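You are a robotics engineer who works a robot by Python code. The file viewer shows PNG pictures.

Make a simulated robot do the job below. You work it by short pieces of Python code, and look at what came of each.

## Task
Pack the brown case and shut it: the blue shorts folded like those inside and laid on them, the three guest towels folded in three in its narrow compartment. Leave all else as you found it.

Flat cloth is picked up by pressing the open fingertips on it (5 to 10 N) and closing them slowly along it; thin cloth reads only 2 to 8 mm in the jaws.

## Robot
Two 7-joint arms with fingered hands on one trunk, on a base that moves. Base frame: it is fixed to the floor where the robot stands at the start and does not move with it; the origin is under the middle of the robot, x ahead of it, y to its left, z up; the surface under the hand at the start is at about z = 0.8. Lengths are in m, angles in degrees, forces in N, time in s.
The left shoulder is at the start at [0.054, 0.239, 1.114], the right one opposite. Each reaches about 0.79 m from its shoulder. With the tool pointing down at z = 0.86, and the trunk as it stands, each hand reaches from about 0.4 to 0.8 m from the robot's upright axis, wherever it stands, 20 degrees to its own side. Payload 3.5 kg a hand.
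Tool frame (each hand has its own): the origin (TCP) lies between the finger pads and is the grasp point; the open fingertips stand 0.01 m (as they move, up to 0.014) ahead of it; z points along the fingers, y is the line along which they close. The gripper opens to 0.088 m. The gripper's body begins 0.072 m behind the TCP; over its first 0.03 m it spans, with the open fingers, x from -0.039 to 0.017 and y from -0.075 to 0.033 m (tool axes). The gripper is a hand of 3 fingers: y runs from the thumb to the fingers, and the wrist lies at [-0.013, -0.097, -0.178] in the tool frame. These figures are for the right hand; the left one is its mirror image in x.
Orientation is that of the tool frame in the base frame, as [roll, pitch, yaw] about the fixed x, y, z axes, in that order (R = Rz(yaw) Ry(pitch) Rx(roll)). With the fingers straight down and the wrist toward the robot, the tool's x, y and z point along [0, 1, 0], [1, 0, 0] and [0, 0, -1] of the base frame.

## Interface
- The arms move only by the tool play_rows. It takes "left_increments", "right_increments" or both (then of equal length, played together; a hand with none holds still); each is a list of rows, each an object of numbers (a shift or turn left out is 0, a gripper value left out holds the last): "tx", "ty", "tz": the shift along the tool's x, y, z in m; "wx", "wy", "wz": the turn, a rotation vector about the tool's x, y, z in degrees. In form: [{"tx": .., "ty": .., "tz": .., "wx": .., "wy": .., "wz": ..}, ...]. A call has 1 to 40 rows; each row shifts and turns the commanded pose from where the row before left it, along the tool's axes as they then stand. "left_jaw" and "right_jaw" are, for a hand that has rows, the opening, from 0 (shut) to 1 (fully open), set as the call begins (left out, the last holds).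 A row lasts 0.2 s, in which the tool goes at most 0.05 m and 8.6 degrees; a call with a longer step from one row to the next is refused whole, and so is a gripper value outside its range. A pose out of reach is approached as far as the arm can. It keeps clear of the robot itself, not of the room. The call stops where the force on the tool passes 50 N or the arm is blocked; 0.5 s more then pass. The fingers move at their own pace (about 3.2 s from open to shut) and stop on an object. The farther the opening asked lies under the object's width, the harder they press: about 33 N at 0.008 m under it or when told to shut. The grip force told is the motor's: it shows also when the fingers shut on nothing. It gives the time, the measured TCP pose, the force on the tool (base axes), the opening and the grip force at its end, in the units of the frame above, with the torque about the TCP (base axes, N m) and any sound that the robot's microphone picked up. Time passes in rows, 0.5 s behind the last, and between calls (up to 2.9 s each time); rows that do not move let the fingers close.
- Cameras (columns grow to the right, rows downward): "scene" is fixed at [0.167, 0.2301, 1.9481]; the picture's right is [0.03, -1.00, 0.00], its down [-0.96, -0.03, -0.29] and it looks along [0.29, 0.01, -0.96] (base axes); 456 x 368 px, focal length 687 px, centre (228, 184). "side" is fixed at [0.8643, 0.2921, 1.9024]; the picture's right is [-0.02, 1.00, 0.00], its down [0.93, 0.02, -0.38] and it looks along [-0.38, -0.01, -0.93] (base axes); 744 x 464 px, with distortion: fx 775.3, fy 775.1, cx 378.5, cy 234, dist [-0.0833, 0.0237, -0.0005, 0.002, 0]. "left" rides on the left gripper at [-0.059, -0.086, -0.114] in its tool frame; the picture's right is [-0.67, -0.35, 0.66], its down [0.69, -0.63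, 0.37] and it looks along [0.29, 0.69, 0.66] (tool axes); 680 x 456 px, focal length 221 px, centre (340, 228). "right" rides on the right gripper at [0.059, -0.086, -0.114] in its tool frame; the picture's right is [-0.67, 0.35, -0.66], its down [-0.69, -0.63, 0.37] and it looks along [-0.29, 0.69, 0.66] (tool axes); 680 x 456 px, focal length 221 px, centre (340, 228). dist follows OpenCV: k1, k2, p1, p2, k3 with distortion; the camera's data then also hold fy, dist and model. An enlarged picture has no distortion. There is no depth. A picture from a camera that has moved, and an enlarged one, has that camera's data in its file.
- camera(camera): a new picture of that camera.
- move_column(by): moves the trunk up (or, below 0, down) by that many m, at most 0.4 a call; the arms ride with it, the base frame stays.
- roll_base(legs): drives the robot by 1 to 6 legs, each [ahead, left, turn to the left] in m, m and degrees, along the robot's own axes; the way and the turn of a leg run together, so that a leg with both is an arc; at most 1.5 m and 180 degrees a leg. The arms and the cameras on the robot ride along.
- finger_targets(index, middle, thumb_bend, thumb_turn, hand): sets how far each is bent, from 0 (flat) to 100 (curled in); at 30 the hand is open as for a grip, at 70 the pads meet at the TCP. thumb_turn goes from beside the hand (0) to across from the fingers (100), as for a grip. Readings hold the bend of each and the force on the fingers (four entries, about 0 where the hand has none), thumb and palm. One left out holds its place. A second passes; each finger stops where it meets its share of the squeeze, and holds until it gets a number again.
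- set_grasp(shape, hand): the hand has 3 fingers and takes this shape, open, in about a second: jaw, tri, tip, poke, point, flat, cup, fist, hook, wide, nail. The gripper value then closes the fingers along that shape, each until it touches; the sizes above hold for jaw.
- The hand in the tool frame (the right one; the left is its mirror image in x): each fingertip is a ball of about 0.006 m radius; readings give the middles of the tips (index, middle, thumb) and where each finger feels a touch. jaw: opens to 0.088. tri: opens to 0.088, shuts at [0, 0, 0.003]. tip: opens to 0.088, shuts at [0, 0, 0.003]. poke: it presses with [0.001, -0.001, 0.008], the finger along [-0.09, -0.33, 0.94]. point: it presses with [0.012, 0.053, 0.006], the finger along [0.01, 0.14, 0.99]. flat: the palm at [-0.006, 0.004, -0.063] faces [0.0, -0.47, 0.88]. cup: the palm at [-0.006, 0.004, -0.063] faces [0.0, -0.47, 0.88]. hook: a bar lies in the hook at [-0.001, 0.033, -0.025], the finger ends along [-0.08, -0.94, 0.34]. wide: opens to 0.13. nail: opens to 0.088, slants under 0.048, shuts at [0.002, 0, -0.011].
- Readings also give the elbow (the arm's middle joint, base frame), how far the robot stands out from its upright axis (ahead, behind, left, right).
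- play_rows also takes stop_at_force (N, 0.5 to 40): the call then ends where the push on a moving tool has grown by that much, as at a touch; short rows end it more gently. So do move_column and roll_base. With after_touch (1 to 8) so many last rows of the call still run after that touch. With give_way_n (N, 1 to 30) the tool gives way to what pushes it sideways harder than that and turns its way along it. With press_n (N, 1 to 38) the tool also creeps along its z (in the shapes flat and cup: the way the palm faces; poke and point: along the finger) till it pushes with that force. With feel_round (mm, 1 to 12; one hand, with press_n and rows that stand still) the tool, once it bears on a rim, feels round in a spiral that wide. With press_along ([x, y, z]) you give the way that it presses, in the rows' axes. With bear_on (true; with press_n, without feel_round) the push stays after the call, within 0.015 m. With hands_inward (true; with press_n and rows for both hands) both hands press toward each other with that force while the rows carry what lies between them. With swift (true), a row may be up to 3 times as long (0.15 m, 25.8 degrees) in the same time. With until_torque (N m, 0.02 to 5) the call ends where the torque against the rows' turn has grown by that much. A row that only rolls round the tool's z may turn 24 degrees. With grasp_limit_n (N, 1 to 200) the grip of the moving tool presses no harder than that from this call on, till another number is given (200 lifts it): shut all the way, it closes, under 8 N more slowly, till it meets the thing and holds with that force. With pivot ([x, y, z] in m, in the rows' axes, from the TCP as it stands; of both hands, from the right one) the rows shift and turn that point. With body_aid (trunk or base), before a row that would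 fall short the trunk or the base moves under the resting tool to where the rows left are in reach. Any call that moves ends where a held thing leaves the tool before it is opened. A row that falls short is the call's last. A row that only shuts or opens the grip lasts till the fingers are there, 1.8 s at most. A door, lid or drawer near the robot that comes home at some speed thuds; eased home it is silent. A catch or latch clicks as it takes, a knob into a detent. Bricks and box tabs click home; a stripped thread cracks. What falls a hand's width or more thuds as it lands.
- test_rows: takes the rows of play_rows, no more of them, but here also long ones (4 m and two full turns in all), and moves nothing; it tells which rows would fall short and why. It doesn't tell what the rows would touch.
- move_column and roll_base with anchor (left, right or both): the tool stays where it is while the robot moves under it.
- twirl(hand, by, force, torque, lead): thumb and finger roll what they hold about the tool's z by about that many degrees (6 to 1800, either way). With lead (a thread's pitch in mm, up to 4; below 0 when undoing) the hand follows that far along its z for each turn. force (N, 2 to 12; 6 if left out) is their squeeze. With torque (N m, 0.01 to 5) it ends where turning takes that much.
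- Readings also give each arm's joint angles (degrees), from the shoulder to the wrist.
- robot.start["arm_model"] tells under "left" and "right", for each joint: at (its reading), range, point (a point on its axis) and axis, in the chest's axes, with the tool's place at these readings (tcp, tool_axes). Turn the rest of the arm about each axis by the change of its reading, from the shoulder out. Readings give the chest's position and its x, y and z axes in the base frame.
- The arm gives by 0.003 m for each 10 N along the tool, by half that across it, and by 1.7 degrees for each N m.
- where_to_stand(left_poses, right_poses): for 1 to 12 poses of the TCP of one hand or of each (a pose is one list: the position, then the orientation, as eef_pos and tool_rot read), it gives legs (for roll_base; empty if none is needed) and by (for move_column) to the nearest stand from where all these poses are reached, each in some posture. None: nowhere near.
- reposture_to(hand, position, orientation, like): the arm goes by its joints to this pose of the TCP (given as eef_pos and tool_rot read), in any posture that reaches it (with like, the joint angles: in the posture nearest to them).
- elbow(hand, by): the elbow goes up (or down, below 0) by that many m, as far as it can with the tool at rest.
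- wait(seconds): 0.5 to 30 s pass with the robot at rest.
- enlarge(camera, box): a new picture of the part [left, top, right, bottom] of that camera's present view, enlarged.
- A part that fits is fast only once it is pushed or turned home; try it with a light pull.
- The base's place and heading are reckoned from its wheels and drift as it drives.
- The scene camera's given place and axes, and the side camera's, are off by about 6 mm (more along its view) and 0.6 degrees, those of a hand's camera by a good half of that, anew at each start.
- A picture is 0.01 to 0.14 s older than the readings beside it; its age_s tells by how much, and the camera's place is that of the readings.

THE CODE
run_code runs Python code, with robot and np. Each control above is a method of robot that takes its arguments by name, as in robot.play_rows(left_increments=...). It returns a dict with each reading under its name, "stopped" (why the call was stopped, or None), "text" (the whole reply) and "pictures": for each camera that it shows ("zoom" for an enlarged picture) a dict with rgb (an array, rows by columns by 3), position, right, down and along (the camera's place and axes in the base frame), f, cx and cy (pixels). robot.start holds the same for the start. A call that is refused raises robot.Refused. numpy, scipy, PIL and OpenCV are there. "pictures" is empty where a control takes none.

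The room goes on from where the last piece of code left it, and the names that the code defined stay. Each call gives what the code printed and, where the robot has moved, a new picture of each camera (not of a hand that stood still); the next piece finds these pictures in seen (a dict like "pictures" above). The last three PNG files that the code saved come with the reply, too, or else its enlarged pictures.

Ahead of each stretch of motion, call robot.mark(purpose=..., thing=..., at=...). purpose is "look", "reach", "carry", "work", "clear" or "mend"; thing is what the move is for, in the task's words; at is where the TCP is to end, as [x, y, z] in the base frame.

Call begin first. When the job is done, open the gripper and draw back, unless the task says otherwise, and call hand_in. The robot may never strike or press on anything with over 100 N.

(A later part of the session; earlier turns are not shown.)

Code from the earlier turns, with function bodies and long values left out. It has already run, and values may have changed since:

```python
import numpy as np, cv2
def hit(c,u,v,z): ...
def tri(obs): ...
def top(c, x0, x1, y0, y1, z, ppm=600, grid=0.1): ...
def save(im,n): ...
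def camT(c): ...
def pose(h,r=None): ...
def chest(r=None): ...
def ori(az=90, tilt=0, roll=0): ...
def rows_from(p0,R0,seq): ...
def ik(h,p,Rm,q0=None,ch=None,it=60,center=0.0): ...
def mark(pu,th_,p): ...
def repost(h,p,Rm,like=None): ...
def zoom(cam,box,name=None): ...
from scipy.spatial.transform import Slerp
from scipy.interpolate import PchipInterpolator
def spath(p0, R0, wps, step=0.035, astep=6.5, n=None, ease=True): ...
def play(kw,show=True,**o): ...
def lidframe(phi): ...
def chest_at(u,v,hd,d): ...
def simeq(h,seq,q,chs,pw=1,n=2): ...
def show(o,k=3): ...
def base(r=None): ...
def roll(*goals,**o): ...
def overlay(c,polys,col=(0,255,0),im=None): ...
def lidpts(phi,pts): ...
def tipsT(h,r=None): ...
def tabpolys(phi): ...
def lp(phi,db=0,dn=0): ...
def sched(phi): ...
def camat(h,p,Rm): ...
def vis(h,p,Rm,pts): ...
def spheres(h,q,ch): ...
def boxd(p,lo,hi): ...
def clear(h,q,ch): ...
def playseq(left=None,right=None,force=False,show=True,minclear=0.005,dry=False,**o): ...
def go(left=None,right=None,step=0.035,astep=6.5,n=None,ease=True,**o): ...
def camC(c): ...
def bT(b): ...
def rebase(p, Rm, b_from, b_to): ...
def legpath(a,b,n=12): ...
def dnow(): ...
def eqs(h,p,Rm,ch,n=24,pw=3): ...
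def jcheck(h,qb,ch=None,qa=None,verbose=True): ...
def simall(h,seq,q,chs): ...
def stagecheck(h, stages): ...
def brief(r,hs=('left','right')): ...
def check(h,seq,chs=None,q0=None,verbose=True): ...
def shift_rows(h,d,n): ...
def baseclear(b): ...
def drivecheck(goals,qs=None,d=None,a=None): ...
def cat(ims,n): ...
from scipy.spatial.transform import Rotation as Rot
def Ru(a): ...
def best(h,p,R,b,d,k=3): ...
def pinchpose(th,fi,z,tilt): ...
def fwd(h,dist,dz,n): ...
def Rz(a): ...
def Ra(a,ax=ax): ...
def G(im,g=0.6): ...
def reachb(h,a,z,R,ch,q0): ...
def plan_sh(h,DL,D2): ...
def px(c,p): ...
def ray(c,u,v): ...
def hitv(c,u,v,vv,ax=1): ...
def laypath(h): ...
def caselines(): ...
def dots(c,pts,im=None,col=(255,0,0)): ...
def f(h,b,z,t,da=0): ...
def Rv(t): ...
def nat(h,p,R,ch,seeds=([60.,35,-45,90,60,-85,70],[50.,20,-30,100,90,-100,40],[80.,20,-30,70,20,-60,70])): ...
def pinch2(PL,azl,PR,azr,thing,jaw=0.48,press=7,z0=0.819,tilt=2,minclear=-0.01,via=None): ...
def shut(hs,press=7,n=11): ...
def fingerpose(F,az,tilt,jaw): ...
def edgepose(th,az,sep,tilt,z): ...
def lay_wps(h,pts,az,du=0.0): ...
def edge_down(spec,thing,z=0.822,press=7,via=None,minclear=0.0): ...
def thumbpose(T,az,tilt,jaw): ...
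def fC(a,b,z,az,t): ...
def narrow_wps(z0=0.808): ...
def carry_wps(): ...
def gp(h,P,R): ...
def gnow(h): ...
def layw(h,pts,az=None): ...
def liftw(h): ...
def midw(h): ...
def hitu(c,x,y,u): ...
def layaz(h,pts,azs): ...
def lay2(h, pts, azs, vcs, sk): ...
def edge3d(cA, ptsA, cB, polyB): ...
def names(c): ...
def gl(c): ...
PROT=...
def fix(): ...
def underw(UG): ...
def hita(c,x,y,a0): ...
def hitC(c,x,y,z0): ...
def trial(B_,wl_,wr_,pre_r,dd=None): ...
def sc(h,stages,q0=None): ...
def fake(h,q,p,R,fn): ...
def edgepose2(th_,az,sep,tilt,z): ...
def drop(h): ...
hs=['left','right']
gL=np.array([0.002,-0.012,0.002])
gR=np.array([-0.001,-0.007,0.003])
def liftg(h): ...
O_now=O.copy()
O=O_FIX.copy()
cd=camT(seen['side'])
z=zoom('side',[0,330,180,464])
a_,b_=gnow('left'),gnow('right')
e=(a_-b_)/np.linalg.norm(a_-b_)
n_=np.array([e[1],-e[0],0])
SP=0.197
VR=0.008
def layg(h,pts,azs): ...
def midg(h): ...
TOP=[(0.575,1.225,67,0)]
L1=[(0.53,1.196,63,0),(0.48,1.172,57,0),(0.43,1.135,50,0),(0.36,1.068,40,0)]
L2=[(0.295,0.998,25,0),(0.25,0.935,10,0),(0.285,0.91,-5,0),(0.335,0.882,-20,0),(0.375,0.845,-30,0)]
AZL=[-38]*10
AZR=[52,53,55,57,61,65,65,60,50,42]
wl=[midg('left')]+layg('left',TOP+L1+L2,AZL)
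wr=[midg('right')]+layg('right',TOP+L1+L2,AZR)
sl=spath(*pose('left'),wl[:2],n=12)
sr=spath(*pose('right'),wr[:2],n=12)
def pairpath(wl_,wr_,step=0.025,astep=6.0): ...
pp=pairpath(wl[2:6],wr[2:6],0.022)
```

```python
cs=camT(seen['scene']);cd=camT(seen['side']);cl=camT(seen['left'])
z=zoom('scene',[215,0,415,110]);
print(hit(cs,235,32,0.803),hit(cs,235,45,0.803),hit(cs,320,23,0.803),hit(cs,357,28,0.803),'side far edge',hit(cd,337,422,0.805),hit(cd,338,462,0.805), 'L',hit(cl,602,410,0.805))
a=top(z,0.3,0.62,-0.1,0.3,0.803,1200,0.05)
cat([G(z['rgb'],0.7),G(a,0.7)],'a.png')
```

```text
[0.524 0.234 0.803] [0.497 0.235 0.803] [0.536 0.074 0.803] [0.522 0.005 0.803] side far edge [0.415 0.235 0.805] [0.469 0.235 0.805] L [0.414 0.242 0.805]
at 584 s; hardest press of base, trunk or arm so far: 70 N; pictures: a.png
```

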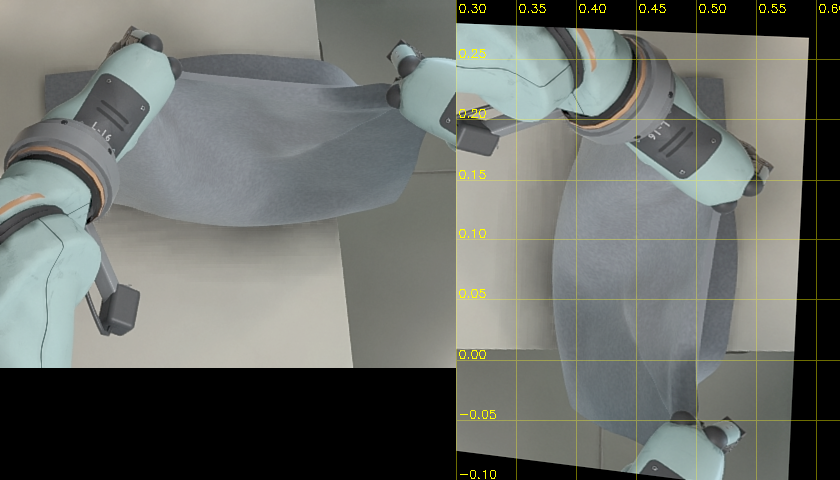

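```python
b0=base();BF4=(b0[0]-0.052,b0[1]-0.004,b0[2]+1.0)
print([rebase(*pose(h),BF4,b0)[0] for h in hs],baseclear(BF4))
BF4=(b0[0]-0.052,b0[1],b0[2])
L2=[(0.262,0.998,25,0),(0.218,0.935,10,0),(0.25,0.91,-5,0),(0.298,0.882,-20,0),(0.338,0.845,-30,0)]
for azl in ([-38]*5,[-32,-26,-26,-30,-34]):
    wl=layg('left',L2,azl);sc('left',[('ride',BF4),('rows',wl),('rows',[(np.array([0.27,0.205,0.82]),ori(-2,4))]),('rows',[(np.array([0.5,0.205,0.835]),Rv(-28)@ori(-2,0))])])
wr=layg('right',L2,[65,65,60,50,42]);sc('right',[('ride',BF4),('rows',wr)])
# the same rows as they will be after the ride
def test_after(B_,wl_,wr_,n=20):
    kw={}
    for h,w_ in (('left',wl_),('right',wr_)):
        w2=[rebase(p_,R_,b0,B_) for p_,R_ in w_];kw[h+'_increments']=rows_from(*pose(h),spath(*pose(h),w2,n=n))
    print(robot.test_rows(**kw)['text'][:420])
test_after(BF4,wl,wr)
test_after(BF4,layg('left',L2,[-38]*5),wr)
```

```text
[array([0.303, 0.199, 1.076]), array([0.302, 0.016, 1.072])] 0.045482702503262605
[8, 21, 30, 38] CHECK left 38 (0.057, 'palm-table', 29, 0) q [-64. 145.  74.  77. 129. -63.  20.] elbz [0.97, 1.0, 1.11, 1.11] err [0.0, 0.0, 0.071, 0.071]
      [[84.0, 41.0, -27.0, 51.0, 98.0, -122.0, 34.0], [90.0, 47.0, -48.0, 51.0, 110.0, -110.0, 31.0], [-64.0, 145.0, 74.0, 77.0, 129.0, -63.0, 20.0], [-64.0, 145.0, 74.0, 77.0, 129.0, -63.0, 20.0]]
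[8, 21, 30, 38] CHECK left 38 (0.057, 'palm-table', 29, 0) q [-64. 145.  74.  77. 129. -63.  20.] elbz [0.97, 1.0, 1.11, 1.11] err [0.0, 0.0, 0.071, 0.071]
      [[84.0, 41.0, -27.0, 51.0, 98.0, -122.0, 34.0], [90.0, 47.0, -48.0, 51.0, 110.0, -110.0, 31.0], [-64.0, 145.0, 74.0, 77.0, 129.0, -63.0, 20.0], [-64.0, 145.0, 74.0, 77.0, 129.0, -63.0, 20.0]]
[8, 22] CHECK right 22 (0.077, 'palm-table', 21, 0) q [103.  23. -69.  91. 103. -85. 102.] elbz [1.0, 1.02, 0.95, 1.01] err [0.0, 0.0, 0.0, 0.0]
      [[100.0, 21.0, -66.0, 91.0, 102.0, -89.0, 102.0], [103.0, 23.0, -70.0, 91.0, 103.0, -84.0, 101.0], [92.0, 16.0, -55.0, 91.0, 98.0, -103.0, 105.0], [103.0, 23.0, -69.0, 91.0, 103.0, -85.0, 102.0]]
every row is in reach
left fingertips at the last pose, as now bent (base frame): [[0.686, 0.187, 0.843], [0.689, 0.201, 0.841], [0.676, 0.196, 0.848]]
right fingertips at the last pose, as now bent (base frame): [[0.696, 0.011, 0.844], [0.705, -0.002, 0.84], [0.693, -0.001, 0.847]]
every row is in reach
left fingertips at the last pose, as now bent (base frame): [[0.685, 0.186, 0.843], [0.689, 0.2, 0.841], [0.676, 0.196, 0.848]]
right fingertips at the last pose, as now bent (base frame): [[0.696, 0.011, 0.844], [0.705, -0.002, 0.84], [0.693, -0.001, 0.847]]
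at 584 s; hardest press of base, trunk or arm so far: 70 N; pictures: scene, side
```

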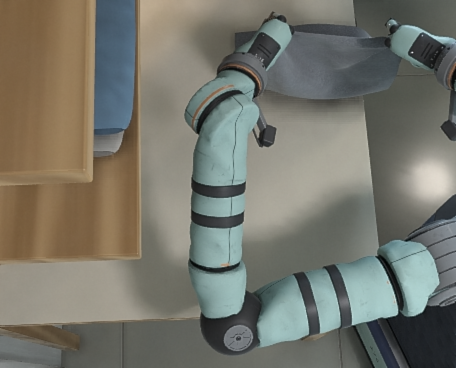

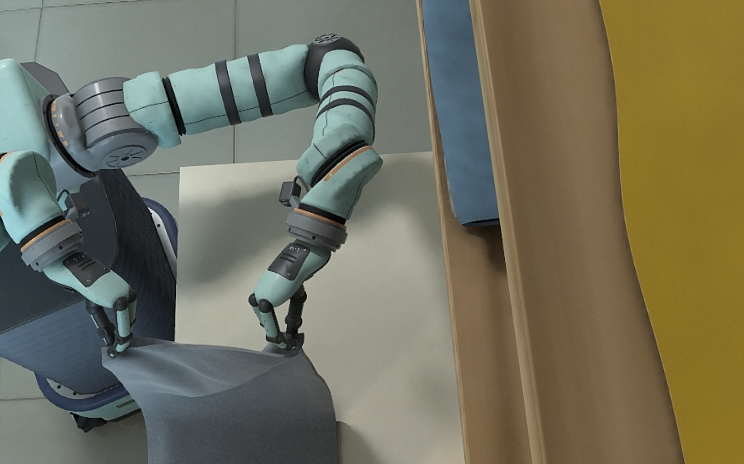

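```python
mark('work','grey guest towel',rebase(*pose('right'),BF4,b0)[0])
r=roll(BF4)
wl=layg('left',L2,[-36,-34,-34,-36,-38]);wr=layg('right',L2,[65,65,60,50,42])
pp=pairpath(wl,wr,0.022)
mark('work','grey guest towel',wr[-1][0])
r=playseq(**pp)
print(gnow('left'),gnow('right'))
```

```text
t 586.7 stopped: None | base [-0.016 -0.304 22.2  ]
  left [0.312 0.197 1.076] z [ 0.64  0.   -0.77] y [ 0.61 -0.62  0.5 ] F [-0.1 -1.7 -0.4] gap 0.0 grip 25.0 q [ 12.  86.  41. 111. 140. -65. -26.] elb [-0.09  0.25  1.01]
  right [0.308 0.014 1.071] z [ 0.65  0.   -0.76] y [0.37 0.87 0.31] F [1.3 2.  2.3] gap 0.0 grip 25.2 q [ 147.   18.  -75.  102.  101. -116.  104.] elb [ 0.35 -0.3   1.22]
N 18 spacing 0.197 0.198
CHECK left 18 (0.072, 'elbow-table', 2, 1) q [-64. 143.  69.  73. 162. -88. -17.] elbz [1.0, 1.02, 1.11, 1.11] err [0.0, 0.0, 0.004, 0.004]
CHECK right 18 (0.077, 'palm-table', 17, 0) q [104.  23. -70.  91. 103. -84. 102.] elbz [1.0, 1.02, 1.02, 1.02] err [0.0, 0.0, 0.0, 0.0]
t 591.2 stopped: None | base [-0.016 -0.304 22.2  ]
  left [0.345 0.196 0.843] z [-0.5  -0.   -0.86] y [ 0.68 -0.61 -0.4 ] F [ 1.  -1.6  0.2] gap 0.0 grip 25.3 q [-67. 143.  72.  71. 163. -91. -16.] elb [0.1  0.21 1.1 ]
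  right [0.343 0.013 0.846] z [-0.5   0.   -0.87] y [ 0.64  0.67 -0.37] F [ 0.3 -1.2 -0.3] gap 0.0 grip 25.1 q [104.  23. -70.  92. 103. -84. 102.] elb [ 0.46 -0.34  1.02]
[0.337 0.205 0.845] [0.338 0.008 0.845]
at 591 s; hardest press of base, trunk or arm so far: 70 N; pictures: scene, right, left, side
```

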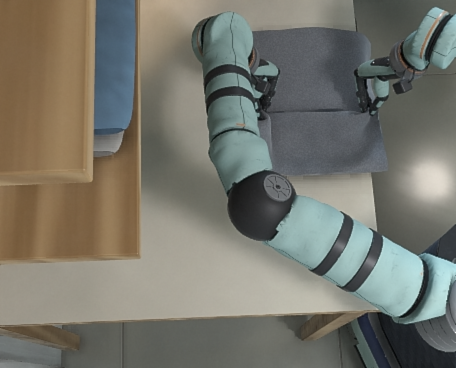

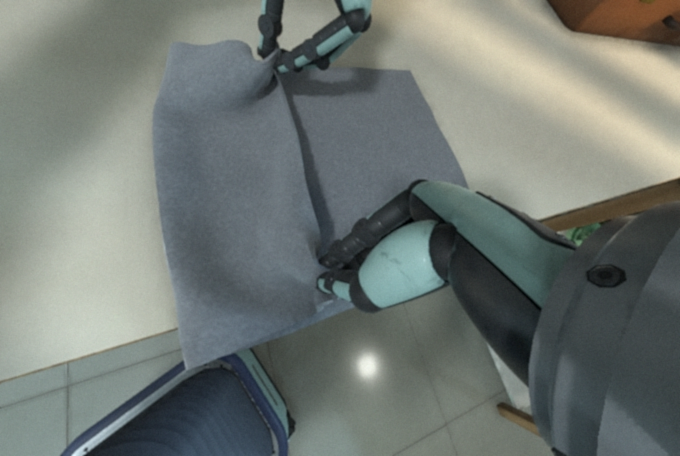

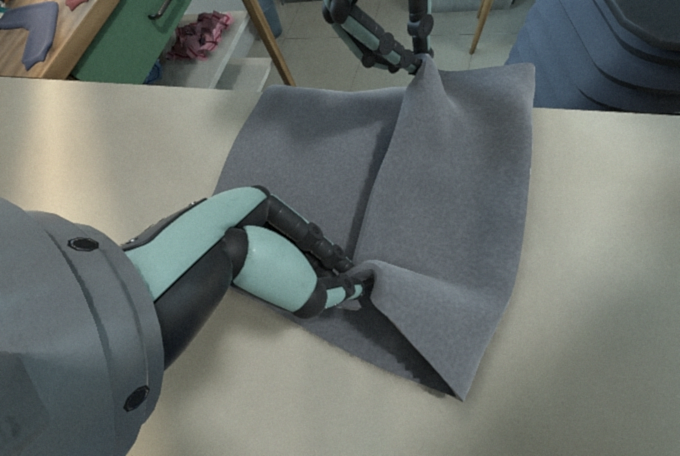

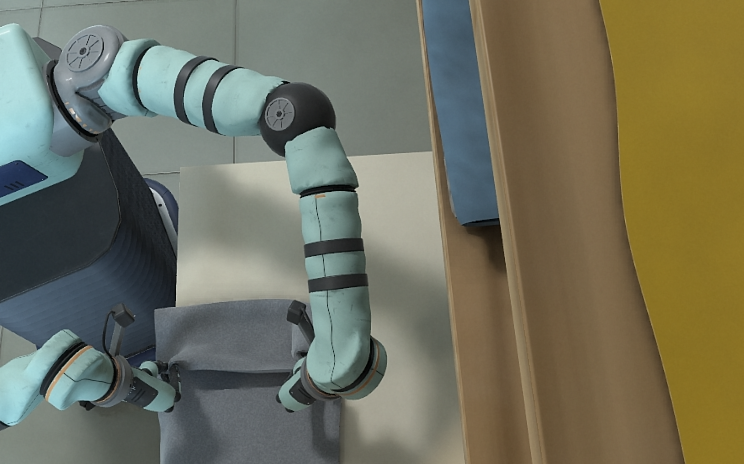

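```python
cs=camT(seen['scene']);cd=camT(seen['side']);cr=camT(seen['right']);cl=camT(seen['left'])
a=top(cs,0.17,0.59,-0.1,0.32,0.808,1100,0.05);b=top(cd,0.17,0.59,-0.1,0.32,0.808,1100,0.05);c=top(cl,0.17,0.59,-0.1,0.32,0.808,1100,0.05)
cat([G(a,0.7),G(b,0.7),G(c,0.7)],'both.png')
print('crease far',tri([(cr,171,42),(cl,463,400)]),'crease near',tri([(cr,187,368),(cl,534,65),(cd,154,309)]),'B far',hit(cr,410,71,0.805))
for azl,t_ in ((-38,-33),(-30,-30),(-38,-24),(-25,-22)):
    w_=[gp('left',(0.358,0.205,0.824),Rv(t_)@ori(azl,0))];w_+=[(w_[0][0]+[0.02,0,0.012],w_[0][1]),(w_[0][0]+[0.02,0,0.07],Rv(-14)@ori(-20,0))]
    print(azl,t_,robot.test_rows(left_increments=rows_from(*pose('left'),spath(*pose('left'),w_,0.015)))['text'][:200].split('\n')[0])
```

```text
crease far (array([0.257, 0.245, 0.831]), array([0.002, 0.002])) crease near (array([ 0.243, -0.024,  0.815]), array([0.003, 0.005, 0.004])) B far [0.525 0.249 0.805]
-38 -33 left hand would fall short: row 2, 3, 4 (row 2: joint 1, 2, 5 at its end (1 is at the shoulder); short by 0.012 m and 1.0 degrees; another posture of the arm reaches the last pose; with body_aid the r
-30 -30 left hand would fall short: row 3, 4 (row 3: joint 1, 2 at its end (1 is at the shoulder); short by 0.006 m and 1.0 degrees; another posture of the arm reaches the last pose; with body_aid the robot l
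-38 -24 left hand would fall short: row 4 (row 4: joint 1, 2, 5 at its end (1 is at the shoulder); short by 0.01 m and 0.0 degrees; another posture of the arm reaches the last pose; with body_aid the robot lo
-25 -22 every row is in reach
at 592 s; hardest press of base, trunk or arm so far: 70 N; pictures: scene, side, both.png
```

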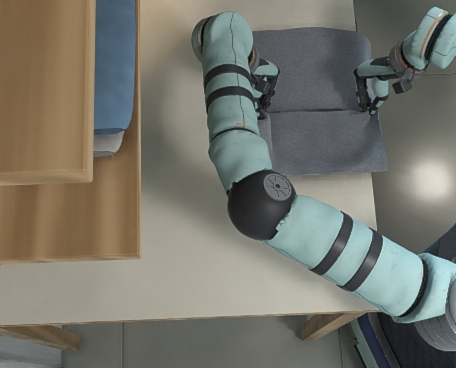

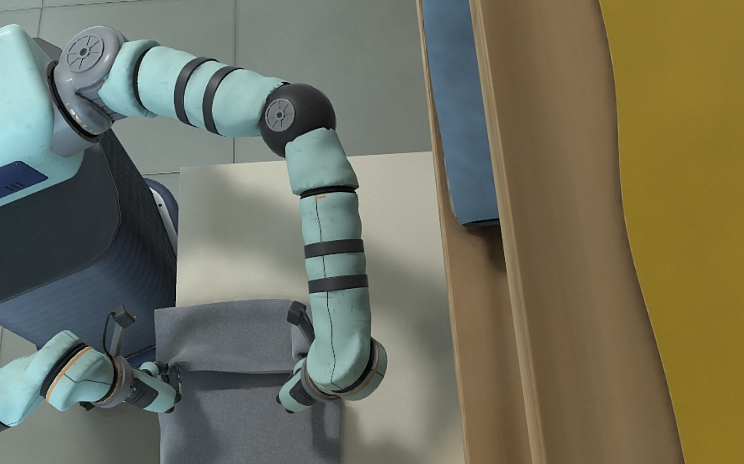

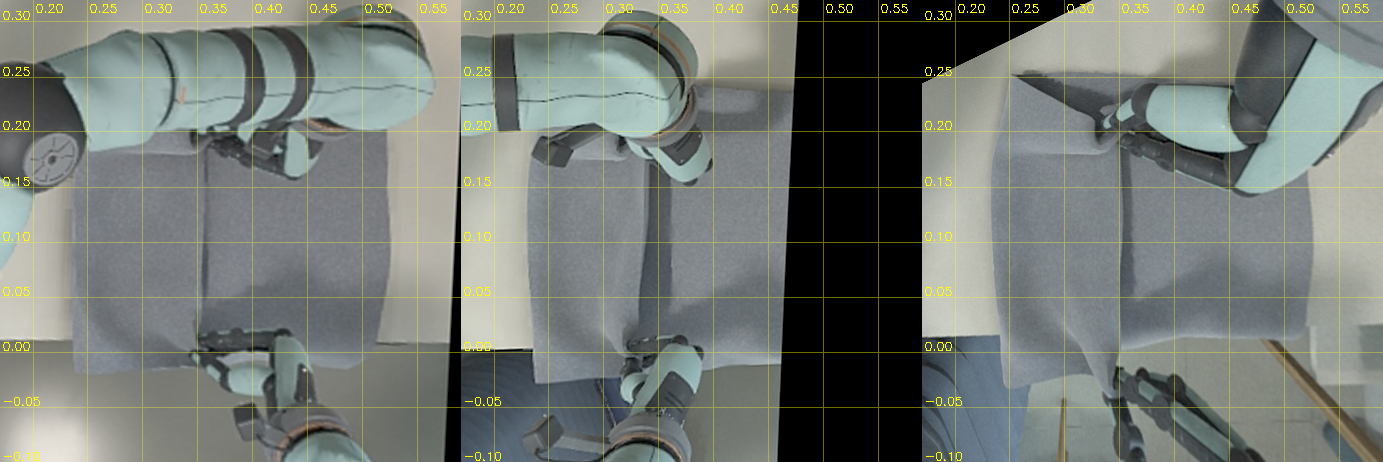

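```python
wl=[gp('left',(0.348,0.207,0.823),Rv(-24)@ori(-32,0))];wr=[gp('right',(0.349,0.008,0.824),Rv(-34)@ori(34,0))]
w2l=[(wl[0][0]+[0.016,0.002,0.014],Rv(-22)@ori(-30,0)),(wl[0][0]+[0.018,0.004,0.075],Rv(-10)@ori(-20,0))]
w2r=[(wr[0][0]+[0.02,0,0.012],wr[0][1]),(wr[0][0]+[0.026,0,0.07],Rv(-20)@ori(30,0))]
print(robot.test_rows(left_increments=rows_from(*pose('left'),spath(*pose('left'),wl+w2l,0.012)))['text'].split('\n')[0])
mark('work','grey guest towel',wr[-1][0])
r=go(left=wl,right=wr,step=0.011)
mark('clear','grey guest towel',w2r[-1][0])
r=play({h+'_increments':[dict(tx=0.0)]*4 for h in('left','right')},left_jaw=0.36,right_jaw=0.32)
r=go(left=w2l,right=w2r,step=0.018)
```

```text
every row is in reach
CHECK left 3 (0.058, 'palm-table', 2, 3) q [-64. 142.  64.  76. 159. -74. -21.] elbz [1.12, 1.11, 1.11, 1.11] err [0.001, 0.001, 0.001, 0.001]
CHECK right 3 (0.054, 'palm-table', 2, 0) q [103.  21. -72.  86. 106. -85. 105.] elbz [0.99, 1.01, 1.01, 1.01] err [0.0, 0.0, 0.0, 0.0]
t 592.5 stopped: None | base [-0.016 -0.304 22.2  ]
  left [0.358 0.199 0.822] z [-0.4   0.   -0.92] y [ 0.77 -0.54 -0.34] F [0.7 0.  0. ] gap 0.0 grip 24.9 q [-67. 141.  70.  76. 155. -76. -19.] elb [0.09 0.22 1.1 ]
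  right [0.355 0.013 0.823] z [-0.56 -0.   -0.83] y [ 0.69  0.56 -0.46] F [-0.7 -0.9  0.5] gap 0.0 grip 25.3 q [103.  22. -72.  87. 106. -85. 106.] elb [ 0.45 -0.34  1.01]
t 594.3 stopped: None | base [-0.016 -0.304 22.2  ]
  left [0.357 0.199 0.822] z [-0.4   0.   -0.92] y [ 0.77 -0.54 -0.34] F [0.2 0.5 0.4] gap 0.0302 grip 0.0 q [-67. 141.  70.  76. 156. -76. -19.] elb [0.09 0.22 1.1 ]
  right [0.355 0.013 0.823] z [-0.56 -0.   -0.83] y [ 0.69  0.56 -0.46] F [-1.8 -2.2  2.4] gap 0.0302 grip 0.0 q [103.  22. -72.  87. 106. -85. 106.] elb [ 0.45 -0.34  1.01]
CHECK left 6 (0.065, 'palm-table', 0, 3) q [-49. 132.  60.  88. 147. -61. -10.] elbz [1.16, 1.15, 1.14, 1.14] err [0.0, 0.0, 0.0, 0.0]
CHECK right 6 (0.058, 'palm-table', 0, 0) q [115.  23. -74.  87. 108. -95. 115.] elbz [1.06, 1.08, 1.08, 1.08] err [0.0, 0.0, 0.0, 0.0]
t 596.0 stopped: None | base [-0.016 -0.304 22.2  ]
  left [0.376 0.203 0.895] z [-0.17 -0.   -0.98] y [ 0.93 -0.34 -0.16] F [ 0.1 -0.6 -0.6] gap 0.03 grip 0.0 q [-55. 131.  69.  88. 143. -63.  -6.] elb [0.03 0.22 1.13]
  right [0.382 0.013 0.893] z [-0.35  0.   -0.94] y [ 0.81  0.5  -0.3 ] F [ 1.4  1.3 -0.9] gap 0.03 grip 0.1 q [116.  24. -75.  88. 109. -94. 115.] elb [ 0.44 -0.33  1.08]
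at 596 s; hardest press of base, trunk or arm so far: 70 N; pictures: scene, right, left, side
```

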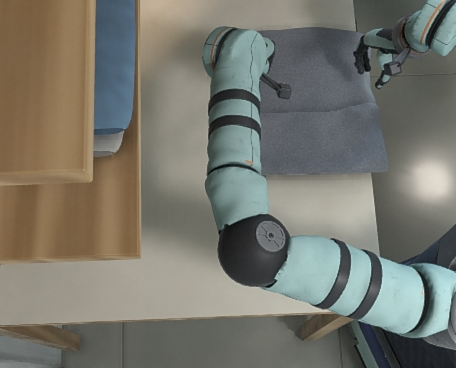

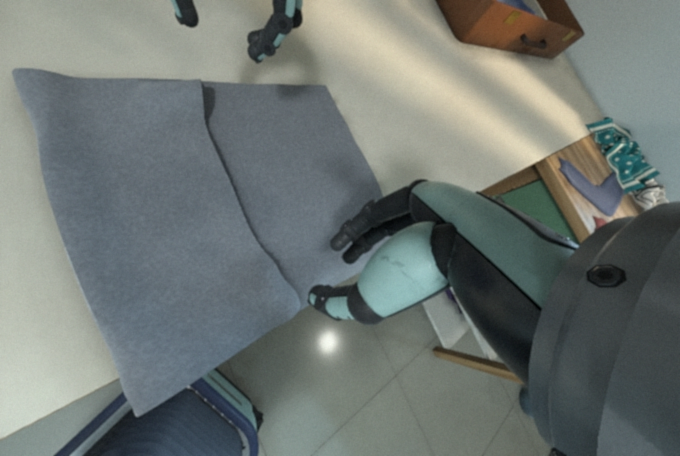

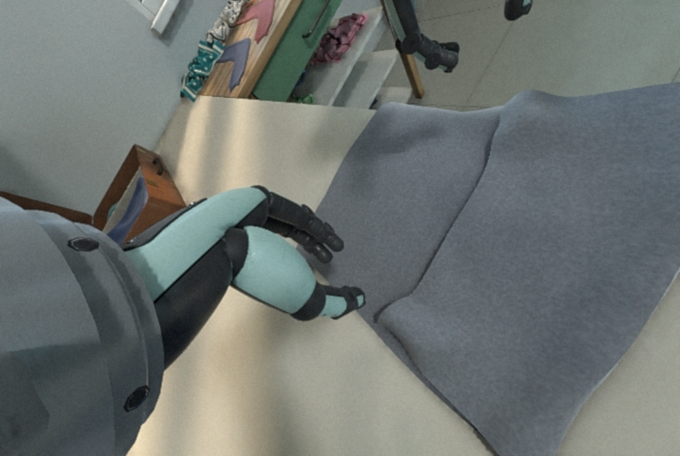

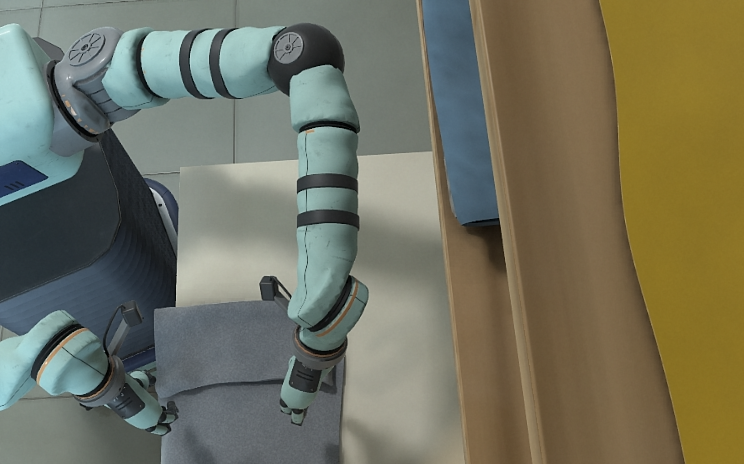

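```python
cs=camT(seen['scene']);cd=camT(seen['side']);cr=camT(seen['right']);cl=camT(seen['left'])
a=top(cs,0.17,0.59,-0.1,0.32,0.81,1100,0.05);b=top(cd,0.17,0.59,-0.1,0.32,0.81,1100,0.05);c=top(cr,0.17,0.59,-0.1,0.32,0.81,1100,0.05)
cat([G(a,0.7),G(b,0.7),G(c,0.7)],'both.png')
PQ=(np.array([0.275,0.212,0.895]),ori(-2,3))
for s_ in ([55,116,-58,126,100,-25,12],[70,116,-70,126,110,-25,5]):
    q_,e_,ea_,pts_=ik('left',PQ[0],PQ[1],np.array(s_,float),chest(),center=0.0);print('ik',np.round(q_),round(e_,4),pts_[3],jcheck('left',q_))
    fake('left',q_,*PQ,lambda:sc('left',[('rows',[(np.array([0.262,0.21,0.815]),ori(-2,4))]),('rows',[(np.array([0.37,0.21,0.925]),Rv(-5)@ori(-2,0)),(np.array([0.495,0.21,0.835]),Rv(-28)@ori(-2,0))])]))
```

```text
[0.375 0.2   0.898] [-0.17 -0.   -0.98] elb [0.037 0.225 1.133] wr [0.32  0.245 1.089] 0.139 palm-table
    [0.359 0.215 0.91 ] [-0.16  0.1  -0.98] elb [0.019 0.217 1.159] wr [0.3   0.236 1.103] 0.122 elbow-shelf
    [0.338 0.233 0.918] [-0.15  0.16 -0.98] elb [-0.005  0.21   1.177] wr [0.273 0.236 1.111] 0.111 elbow-shelf
    [0.314 0.247 0.922] [-0.12  0.18 -0.98] elb [-0.033  0.206  1.185] wr [0.242 0.24  1.111] 0.107 elbow-shelf
    [0.294 0.25  0.918] [-0.07  0.16 -0.99] elb [-0.061  0.204  1.183] wr [0.212 0.243 1.103] 0.11 elbow-shelf
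    [0.28  0.239 0.907] [-0.02  0.09 -1.  ] elb [-0.085  0.204  1.173] wr [0.187 0.24  1.088] 0.122 elbow-shelf
    [0.275 0.212 0.895] [ 0.05 -0.   -1.  ] elb [-0.103  0.208  1.157] wr [0.169 0.228 1.067] 0.133 palm-table
ik [ 61. 123. -53. 126. 120. -34.   8.] 0.0 [-0.103  0.208  1.157] (np.float64(0.10663164421747415), 'elbow-shelf')
[3, 14] CHECK left 14 (0.052, 'palm-table', 2, 0) q [  91.   51.  -56.   53.  115. -106.   30.] elbz [0.97, 1.0, 1.01, 1.01] err [0.0, 0.0, 0.0, 0.0]
      [[84.0, 43.0, -30.0, 53.0, 101.0, -122.0, 34.0], [89.0, 50.0, -50.0, 53.0, 112.0, -109.0, 31.0], [91.0, 51.0, -56.0, 53.0, 115.0, -106.0, 30.0], [91.0, 51.0, -56.0, 53.0, 115.0, -106.0, 30.0]]
    [0.375 0.2   0.898] [-0.17 -0.   -0.98] elb [0.037 0.225 1.133] wr [0.32  0.245 1.089] 0.139 palm-table
    [0.356 0.221 0.914] [-0.17  0.12 -0.98] elb [0.016 0.216 1.162] wr [0.298 0.238 1.108] 0.121 elbow-shelf
    [0.331 0.244 0.926] [-0.15  0.19 -0.97] elb [-0.012  0.209  1.179] wr [0.267 0.241 1.118] 0.109 elbow-shelf
    [0.306 0.26  0.929] [-0.12  0.2  -0.97] elb [-0.043  0.205  1.185] wr [0.233 0.246 1.118] 0.107 elbow-shelf
    [0.285 0.262 0.923] [-0.07  0.17 -0.98] elb [-0.072  0.205  1.178] wr [0.203 0.249 1.108] 0.115 elbow-shelf
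    [0.275 0.247 0.91 ] [-0.01  0.1  -0.99] elb [-0.094  0.208  1.163] wr [0.181 0.244 1.089] 0.13 elbow-shelf
    [0.275 0.212 0.895] [ 0.05 -0.   -1.  ] elb [-0.107  0.213  1.144] wr [0.169 0.228 1.067] 0.133 palm-table
ik [ 74. 122. -65. 126. 117. -38.  11.] 0.0001 [-0.107  0.213  1.144] (np.float64(0.10726789448481594), 'elbow-shelf')
[3, 14] CHECK left 14 (0.052, 'palm-table', 2, 0) q [  93.   52.  -61.   53.  118. -103.   29.] elbz [0.97, 1.0, 1.03, 1.02] err [0.0, 0.0, 0.0, 0.0]
      [[84.0, 43.0, -30.0, 53.0, 101.0, -122.0, 34.0], [89.0, 50.0, -50.0, 53.0, 112.0, -109.0, 31.0], [95.0, 53.0, -66.0, 54.0, 120.0, -100.0, 28.0], [93.0, 52.0, -61.0, 53.0, 118.0, -103.0, 29.0]]
at 596 s; hardest press of base, trunk or arm so far: 70 N; pictures: both.png
```

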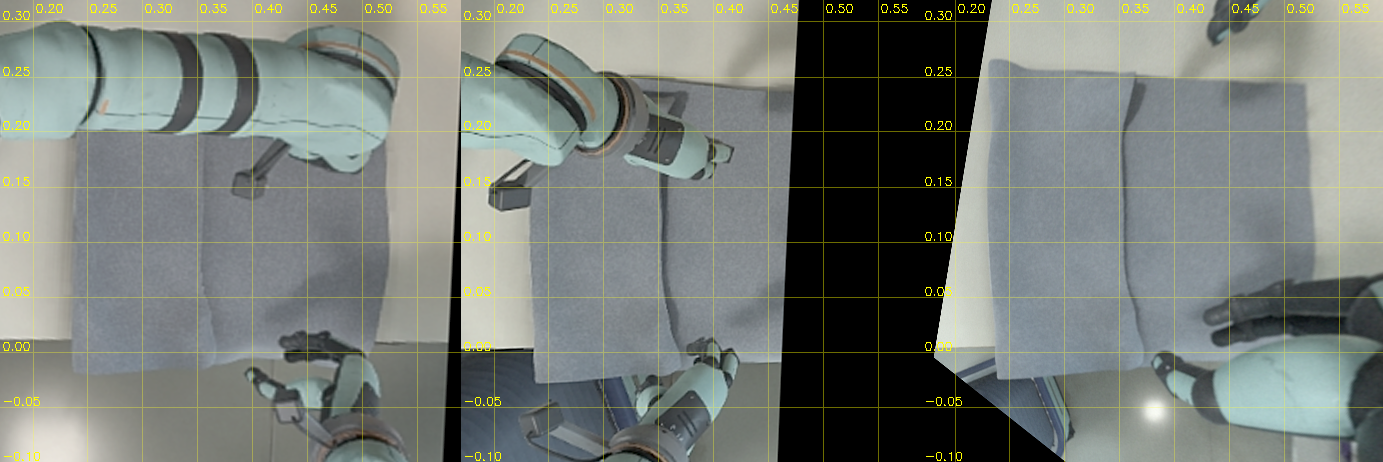

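```python
PQ=(np.array([0.268,0.218,0.885]),ori(-2,3))
q_,e_,ea_,pts_=ik('left',PQ[0],PQ[1],np.array([55,116,-58,126,100,-25,12.]),chest(),center=0.0);print(np.round(q_),jcheck('left',q_,verbose=False))
mark('reach','grey guest towel',(0.259,0.22,0.812))
r=repost('left',*PQ,like=q_);brief(r,['left'])
assert r['left_joint angles'][0]>30
spec={'left':((0.226,0.221),-2,0.068,4.5),'right':((0.221,0.020),22,0.074,4.5)}
via={'right':[(np.array([0.297,0.028,0.89]),Rv(-6)@ori(25,0))]}
hs=edge_down(spec,'grey guest towel',via=via,press=8)
```

```text
[ 60. 124. -56. 126. 121. -32.   4.] (np.float64(0.10624709933498244), 'elbow-shelf')
t 598.9 stopped: None | base [-0.016 -0.304 22.2  ]
  left [0.268 0.218 0.885] z [ 0.05 -0.   -1.  ] y [ 1.   -0.03  0.05] F [-0.3  0.1  0.5] gap 0.03 grip 0.0 q [ 60. 126. -54. 126. 122. -31.   3.] elb [-0.11  0.2   1.16]
CHECK left 7 (0.059, 'palm-table', 6, 3) q [ 56. 121. -63. 127. 104. -18.   6.] elbz [1.15, 1.14, 1.15, 1.14] err [0.0, 0.0, 0.0, 0.0]
CHECK right 7 (0.059, 'palm-table', 6, 3) q [ 134.   -3.  -93.   90.  104. -102.  158.] elbz [1.09, 1.11, 1.11, 1.11] err [0.0, 0.0, 0.0, 0.0]
Traceback (most recent call last):
  File "code306", line 8, in <module>
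    hs=edge_down(spec,'grey guest towel',via=via,press=8)
  File "code181", line 7, in edge_down
    go(step=0.03,minclear=minclear,**kw)
    ~~^^^^^^^^^^^^^^^^^^^^^^^^^^^^^^^^^^
  File "code46", line 30, in go
    return playseq(**seqs,**o)
  File "code46", line 19, in playseq
    if not force and not dry: raise RuntimeError(t)
                              ^^^^^^^^^^^^^^^^^^^^^
RuntimeError: right hand would fall short: row 5 (row 5: the arm would meet the robot's body; short by 0.011 m and 2.0 degrees; another posture of the arm reaches the last pose; with body_aid the robot looks for a place from which the rows are in reach)
left fingertips at the last pose, as now bent (base frame): [[0.572, 0.198, 0.819], [0.572, 0.212, 0.819], [0.528, 0.201, 0.817]]
right fingertips at the last pose, as now bent (base frame): [[0.576, 0.03, 0.82], [0.582, 0.017, 0.82], [0.542, 0.007, 0.818]]
at 599 s; hardest press of base, trunk or arm so far: 70 N; pictures: scene, left, side
```

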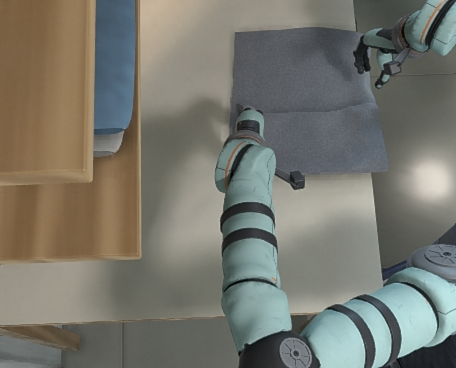

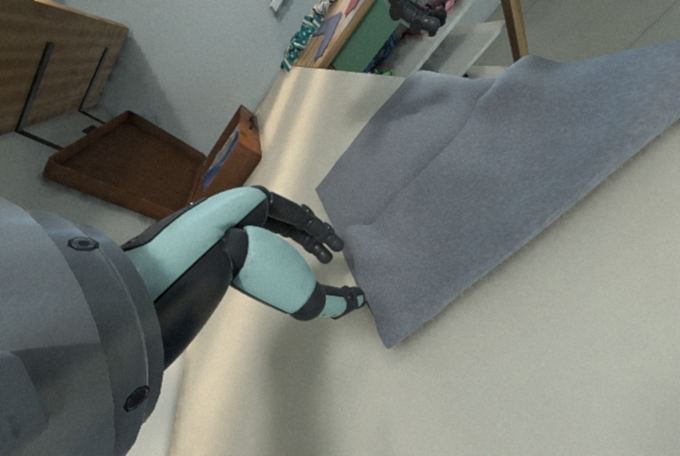

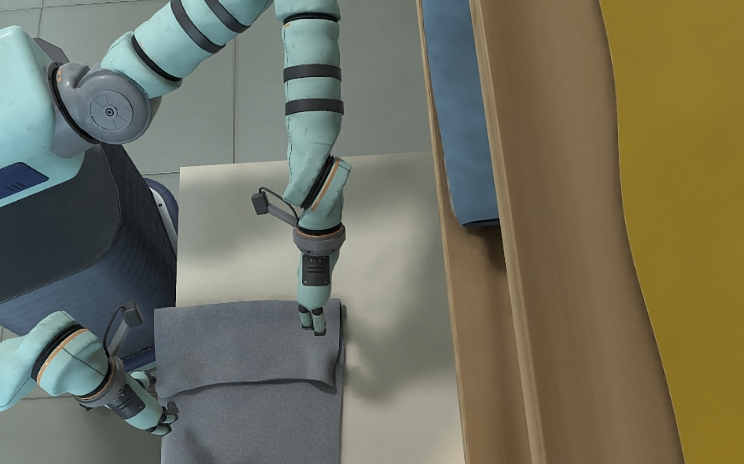

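```python
for az_ in (22,26,30,35):
    for st_ in (0.03,0.018):
        P_,R_,J_=edgepose((0.221,0.019),az_,0.074,4.5,0.822)
        w_=[(np.array([0.297,0.032,0.885]),Rv(-6)@ori(az_+3,0)),(P_+[0,0,0.03],R_),(P_,R_),(P_-[0,0,0.012],R_)]
        print(az_,st_,robot.test_rows(right_increments=rows_from(*pose('right'),spath(*pose('right'),w_,st_)))['text'].split('\n')[0][:130])
```

```text
22 0.03 right hand would fall short: row 6 (row 6: the arm would meet the robot's body; short by 0.011 m and 2.0 degrees; another posture 
22 0.018 right hand would fall short: row 9 (row 9: the arm would meet the robot's body; short by 0.014 m and 2.0 degrees; another posture 
26 0.03 every row is in reach
26 0.018 every row is in reach
30 0.03 every row is in reach
30 0.018 every row is in reach
35 0.03 every row is in reach
35 0.018 every row is in reach
at 599 s; hardest press of base, trunk or arm so far: 70 N; pictures: scene, side
```

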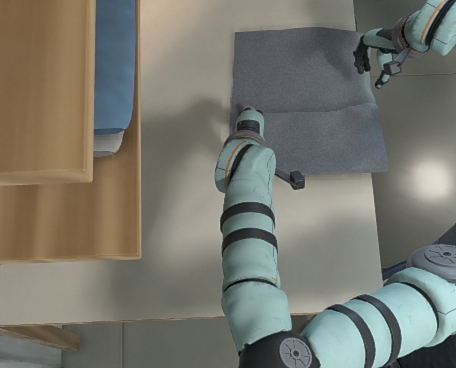

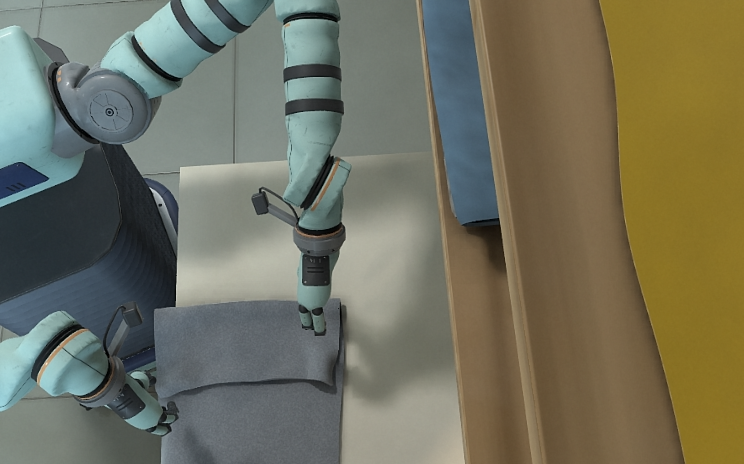

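```python
spec={'left':((0.226,0.221),-2,0.068,4.5),'right':((0.221,0.019),27,0.074,4.5)}
via={'right':[(np.array([0.297,0.032,0.885]),Rv(-6)@ori(30,0))]}
hs=edge_down(spec,'grey guest towel',via=via,press=8)
```

```text
CHECK left 7 (0.059, 'palm-table', 6, 3) q [ 56. 121. -63. 127. 104. -18.   6.] elbz [1.15, 1.14, 1.15, 1.14] err [0.0, 0.0, 0.0, 0.0]
CHECK right 7 (0.059, 'palm-table', 6, 3) q [ 131.   -2.  -91.   92.   99. -102.  154.] elbz [1.07, 1.1, 1.11, 1.1] err [0.0, 0.0, 0.0, 0.0]
t 601.3 stopped: None | base [-0.016 -0.304 22.2  ]
  left [0.259 0.22  0.822] z [ 0.07 -0.   -1.  ] y [ 1.   -0.04  0.07] F [ 1.6 -0.2 -0.3] gap 0.0565 grip 0.0 q [ 52. 122. -59. 127. 106. -18.   5.] elb [-0.1   0.22  1.15]
  right [0.253 0.036 0.821] z [ 0.07  0.03 -1.  ] y [0.89 0.46 0.07] F [ 0.1 -0.4  2.3] gap 0.0603 grip 0.0 q [ 109.   -4.  -76.   93.   95. -132.  158.] elb [ 0.36 -0.23  1.  ]
t 603.2 stopped: None | base [-0.016 -0.304 22.2  ]
  left [0.26  0.22  0.812] z [ 0.08 -0.   -1.  ] y [ 1.   -0.04  0.08] F [-0.4 -0.6  9.6] gap 0.0565 grip 0.1 q [ 50. 120. -59. 127. 100. -16.   9.] elb [-0.09  0.22  1.14]
  right [0.254 0.035 0.813] z [ 0.07  0.03 -1.  ] y [0.89 0.46 0.07] F [0.4 0.1 4.1] gap 0.0605 grip 0.2 q [ 108.   -4.  -77.   93.   93. -132.  157.] elb [ 0.36 -0.23  1.  ]
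[[[0.294, 0.213, 0.811], [0.295, 0.227, 0.812], [0.227, 0.222, 0.806]], [[0.285, 0.057, 0.813], [0.291, 0.044, 0.813], [0.22, 0.018, 0.807]]]
at 603 s; hardest press of base, trunk or arm so far: 70 N; pictures: scene, right, left, side
```

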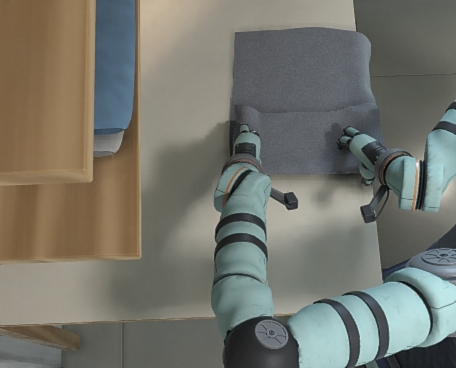

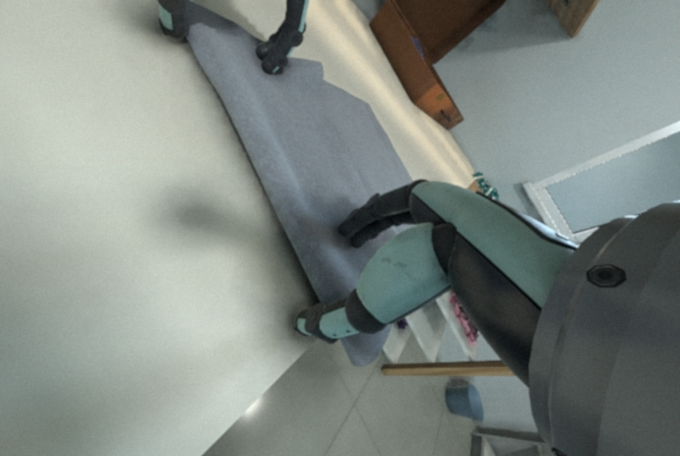

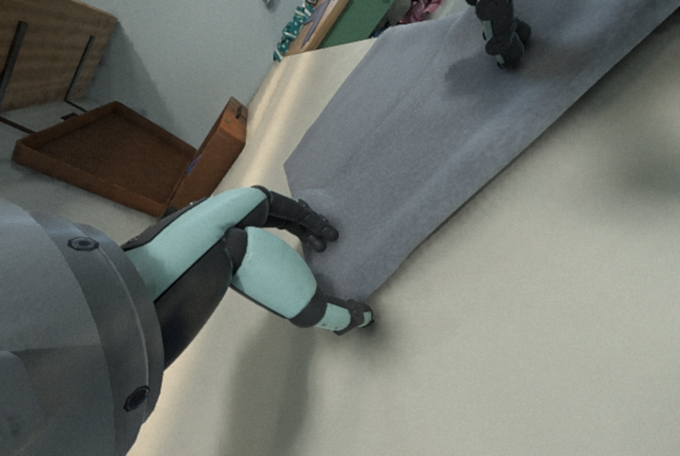

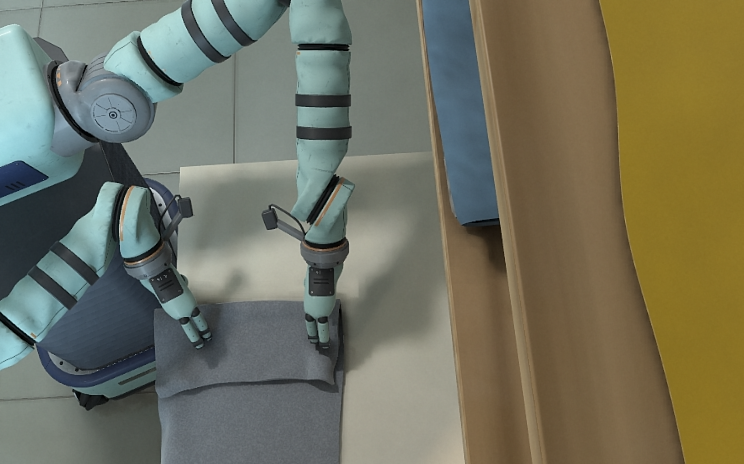

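```python
mark('work','grey guest towel',pose('right')[0]+[0.013,0.006,0])
rows=[dict(ty=0.0016,tz=0.0003,wx=-0.3)]*9+[dict(tx=0.0)]*9
r=play({h+'_increments':rows for h in hs},press_n=8,left_jaw=0.0,right_jaw=0.0)
print([np.round(tipsT(h),3).tolist() for h in hs],r['left_bend'],r['right_bend'])
a=zoom('left',[270,195,430,325]);b=zoom('right',[260,200,420,330])
cat([G(a['rgb'],0.7),G(b['rgb'],0.7)],'both.png')
```

```text
t 607.3 stopped: None | base [-0.016 -0.304 22.2  ]
  left [0.277 0.217 0.813] z [ 0.13 -0.01 -0.99] y [ 0.99 -0.03  0.13] F [ 3.7 -1.6  7.4] gap 0.008 grip 25.0 q [ 50. 118. -58. 126.  94. -14.  14.] elb [-0.09  0.22  1.13]
  right [0.268 0.042 0.813] z [ 0.11  0.06 -0.99] y [0.88 0.45 0.13] F [0.6 2.5 7.5] gap 0.0 grip 24.7 q [ 108.   -4.  -78.   92.   89. -130.  155.] elb [ 0.36 -0.23  1.  ]
[[[0.288, 0.213, 0.81], [0.291, 0.226, 0.812], [0.271, 0.218, 0.811]], [[0.279, 0.052, 0.812], [0.286, 0.041, 0.813], [0.267, 0.043, 0.81]]] [64.0, 63.0, 68.0, 100.0] [62.0, 61.0, 70.0, 100.0]
at 608 s; hardest press of base, trunk or arm so far: 70 N; pictures: scene, right, left, side, both.png
```

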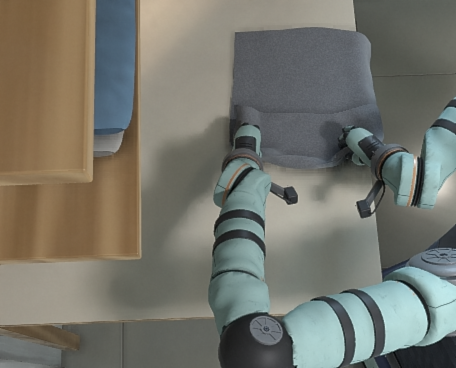

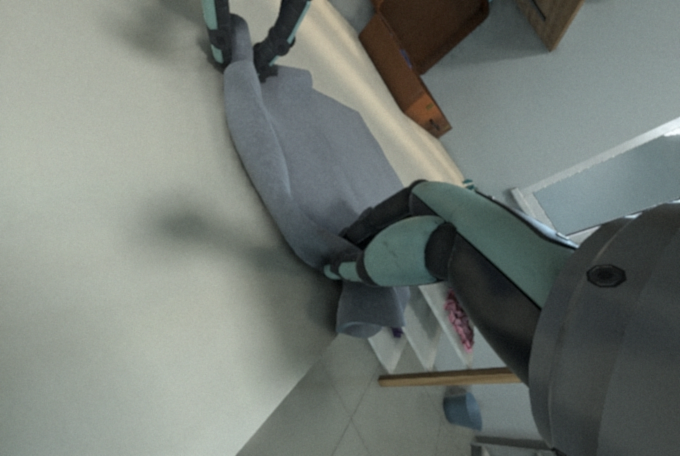

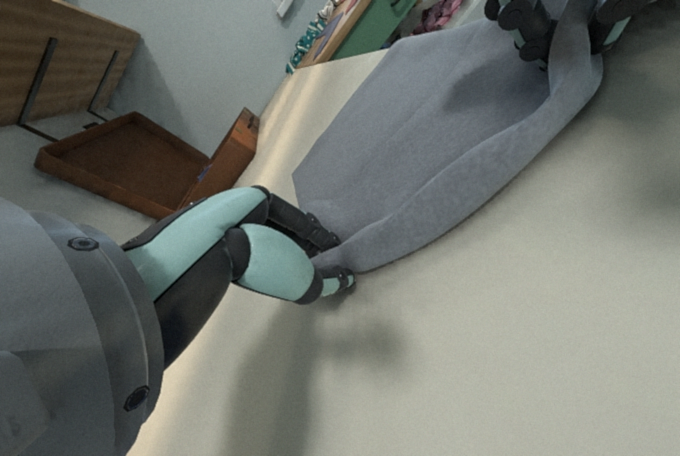

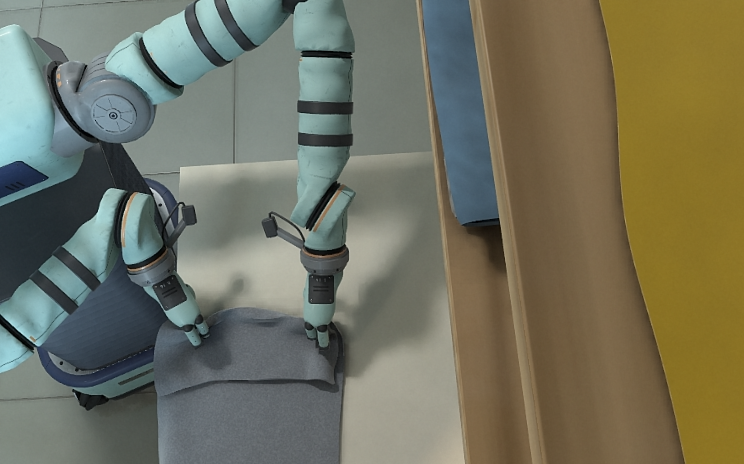

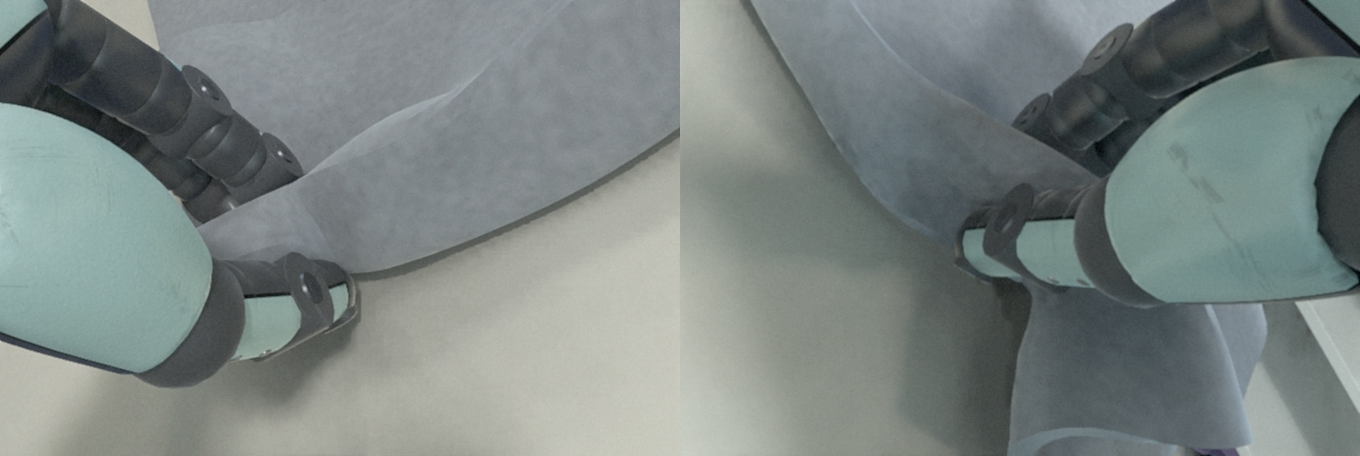

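```python
RL=[(0.29,0.87,4,0),(0.333,0.91,0,0.001),(0.37,0.925,-5,0.003),(0.405,0.908,-12,0.005),(0.44,0.876,-20,0.007),(0.472,0.846,-25,0.008)]
wl=[(np.array([u_+0.004,0.218-dv,z_]),Rv(t_)@ori(-2,0)) for u_,z_,t_,dv in RL]
wr=[(np.array([u_-0.004,0.04-dv,z_]),Rv(t_)@ori(25,0)) for u_,z_,t_,dv in RL]
mark('work','grey guest towel',wr[-1][0])
r=playseq(**pairpath(wl,wr,0.02))
```

```text
N 17 spacing 0.182 0.184
CHECK left 17 (0.061, 'palm-table', 0, 3) q [  89.   58.  -55.   64.  116. -104.   33.] elbz [0.98, 1.01, 1.01, 1.01] err [0.0, 0.0, 0.0, 0.0]
CHECK right 17 (0.061, 'palm-table', 0, 0) q [105.  15. -65.  62. 103. -98.  98.] elbz [0.97, 1.01, 0.97, 1.02] err [0.0, 0.0, 0.0, 0.0]
t 611.6 stopped: None | base [-0.016 -0.304 22.2  ]
  left [0.475 0.212 0.841] z [-0.42 -0.   -0.91] y [ 0.9  -0.03 -0.42] F [-0.3  0.3  1.3] gap 0.005 grip 25.1 q [  89.   59.  -55.   66.  116. -103.   34.] elb [0.17 0.21 1.01]
  right [0.467 0.032 0.843] z [-0.42 -0.01 -0.91] y [ 0.82  0.42 -0.38] F [ 0.6 -1.3  0.8] gap 0.0 grip 24.8 q [  98.   12.  -51.   64.   95. -110.  101.] elb [ 0.43 -0.3   0.98]
at 612 s; hardest press of base, trunk or arm so far: 70 N; pictures: scene, right, left, side
```

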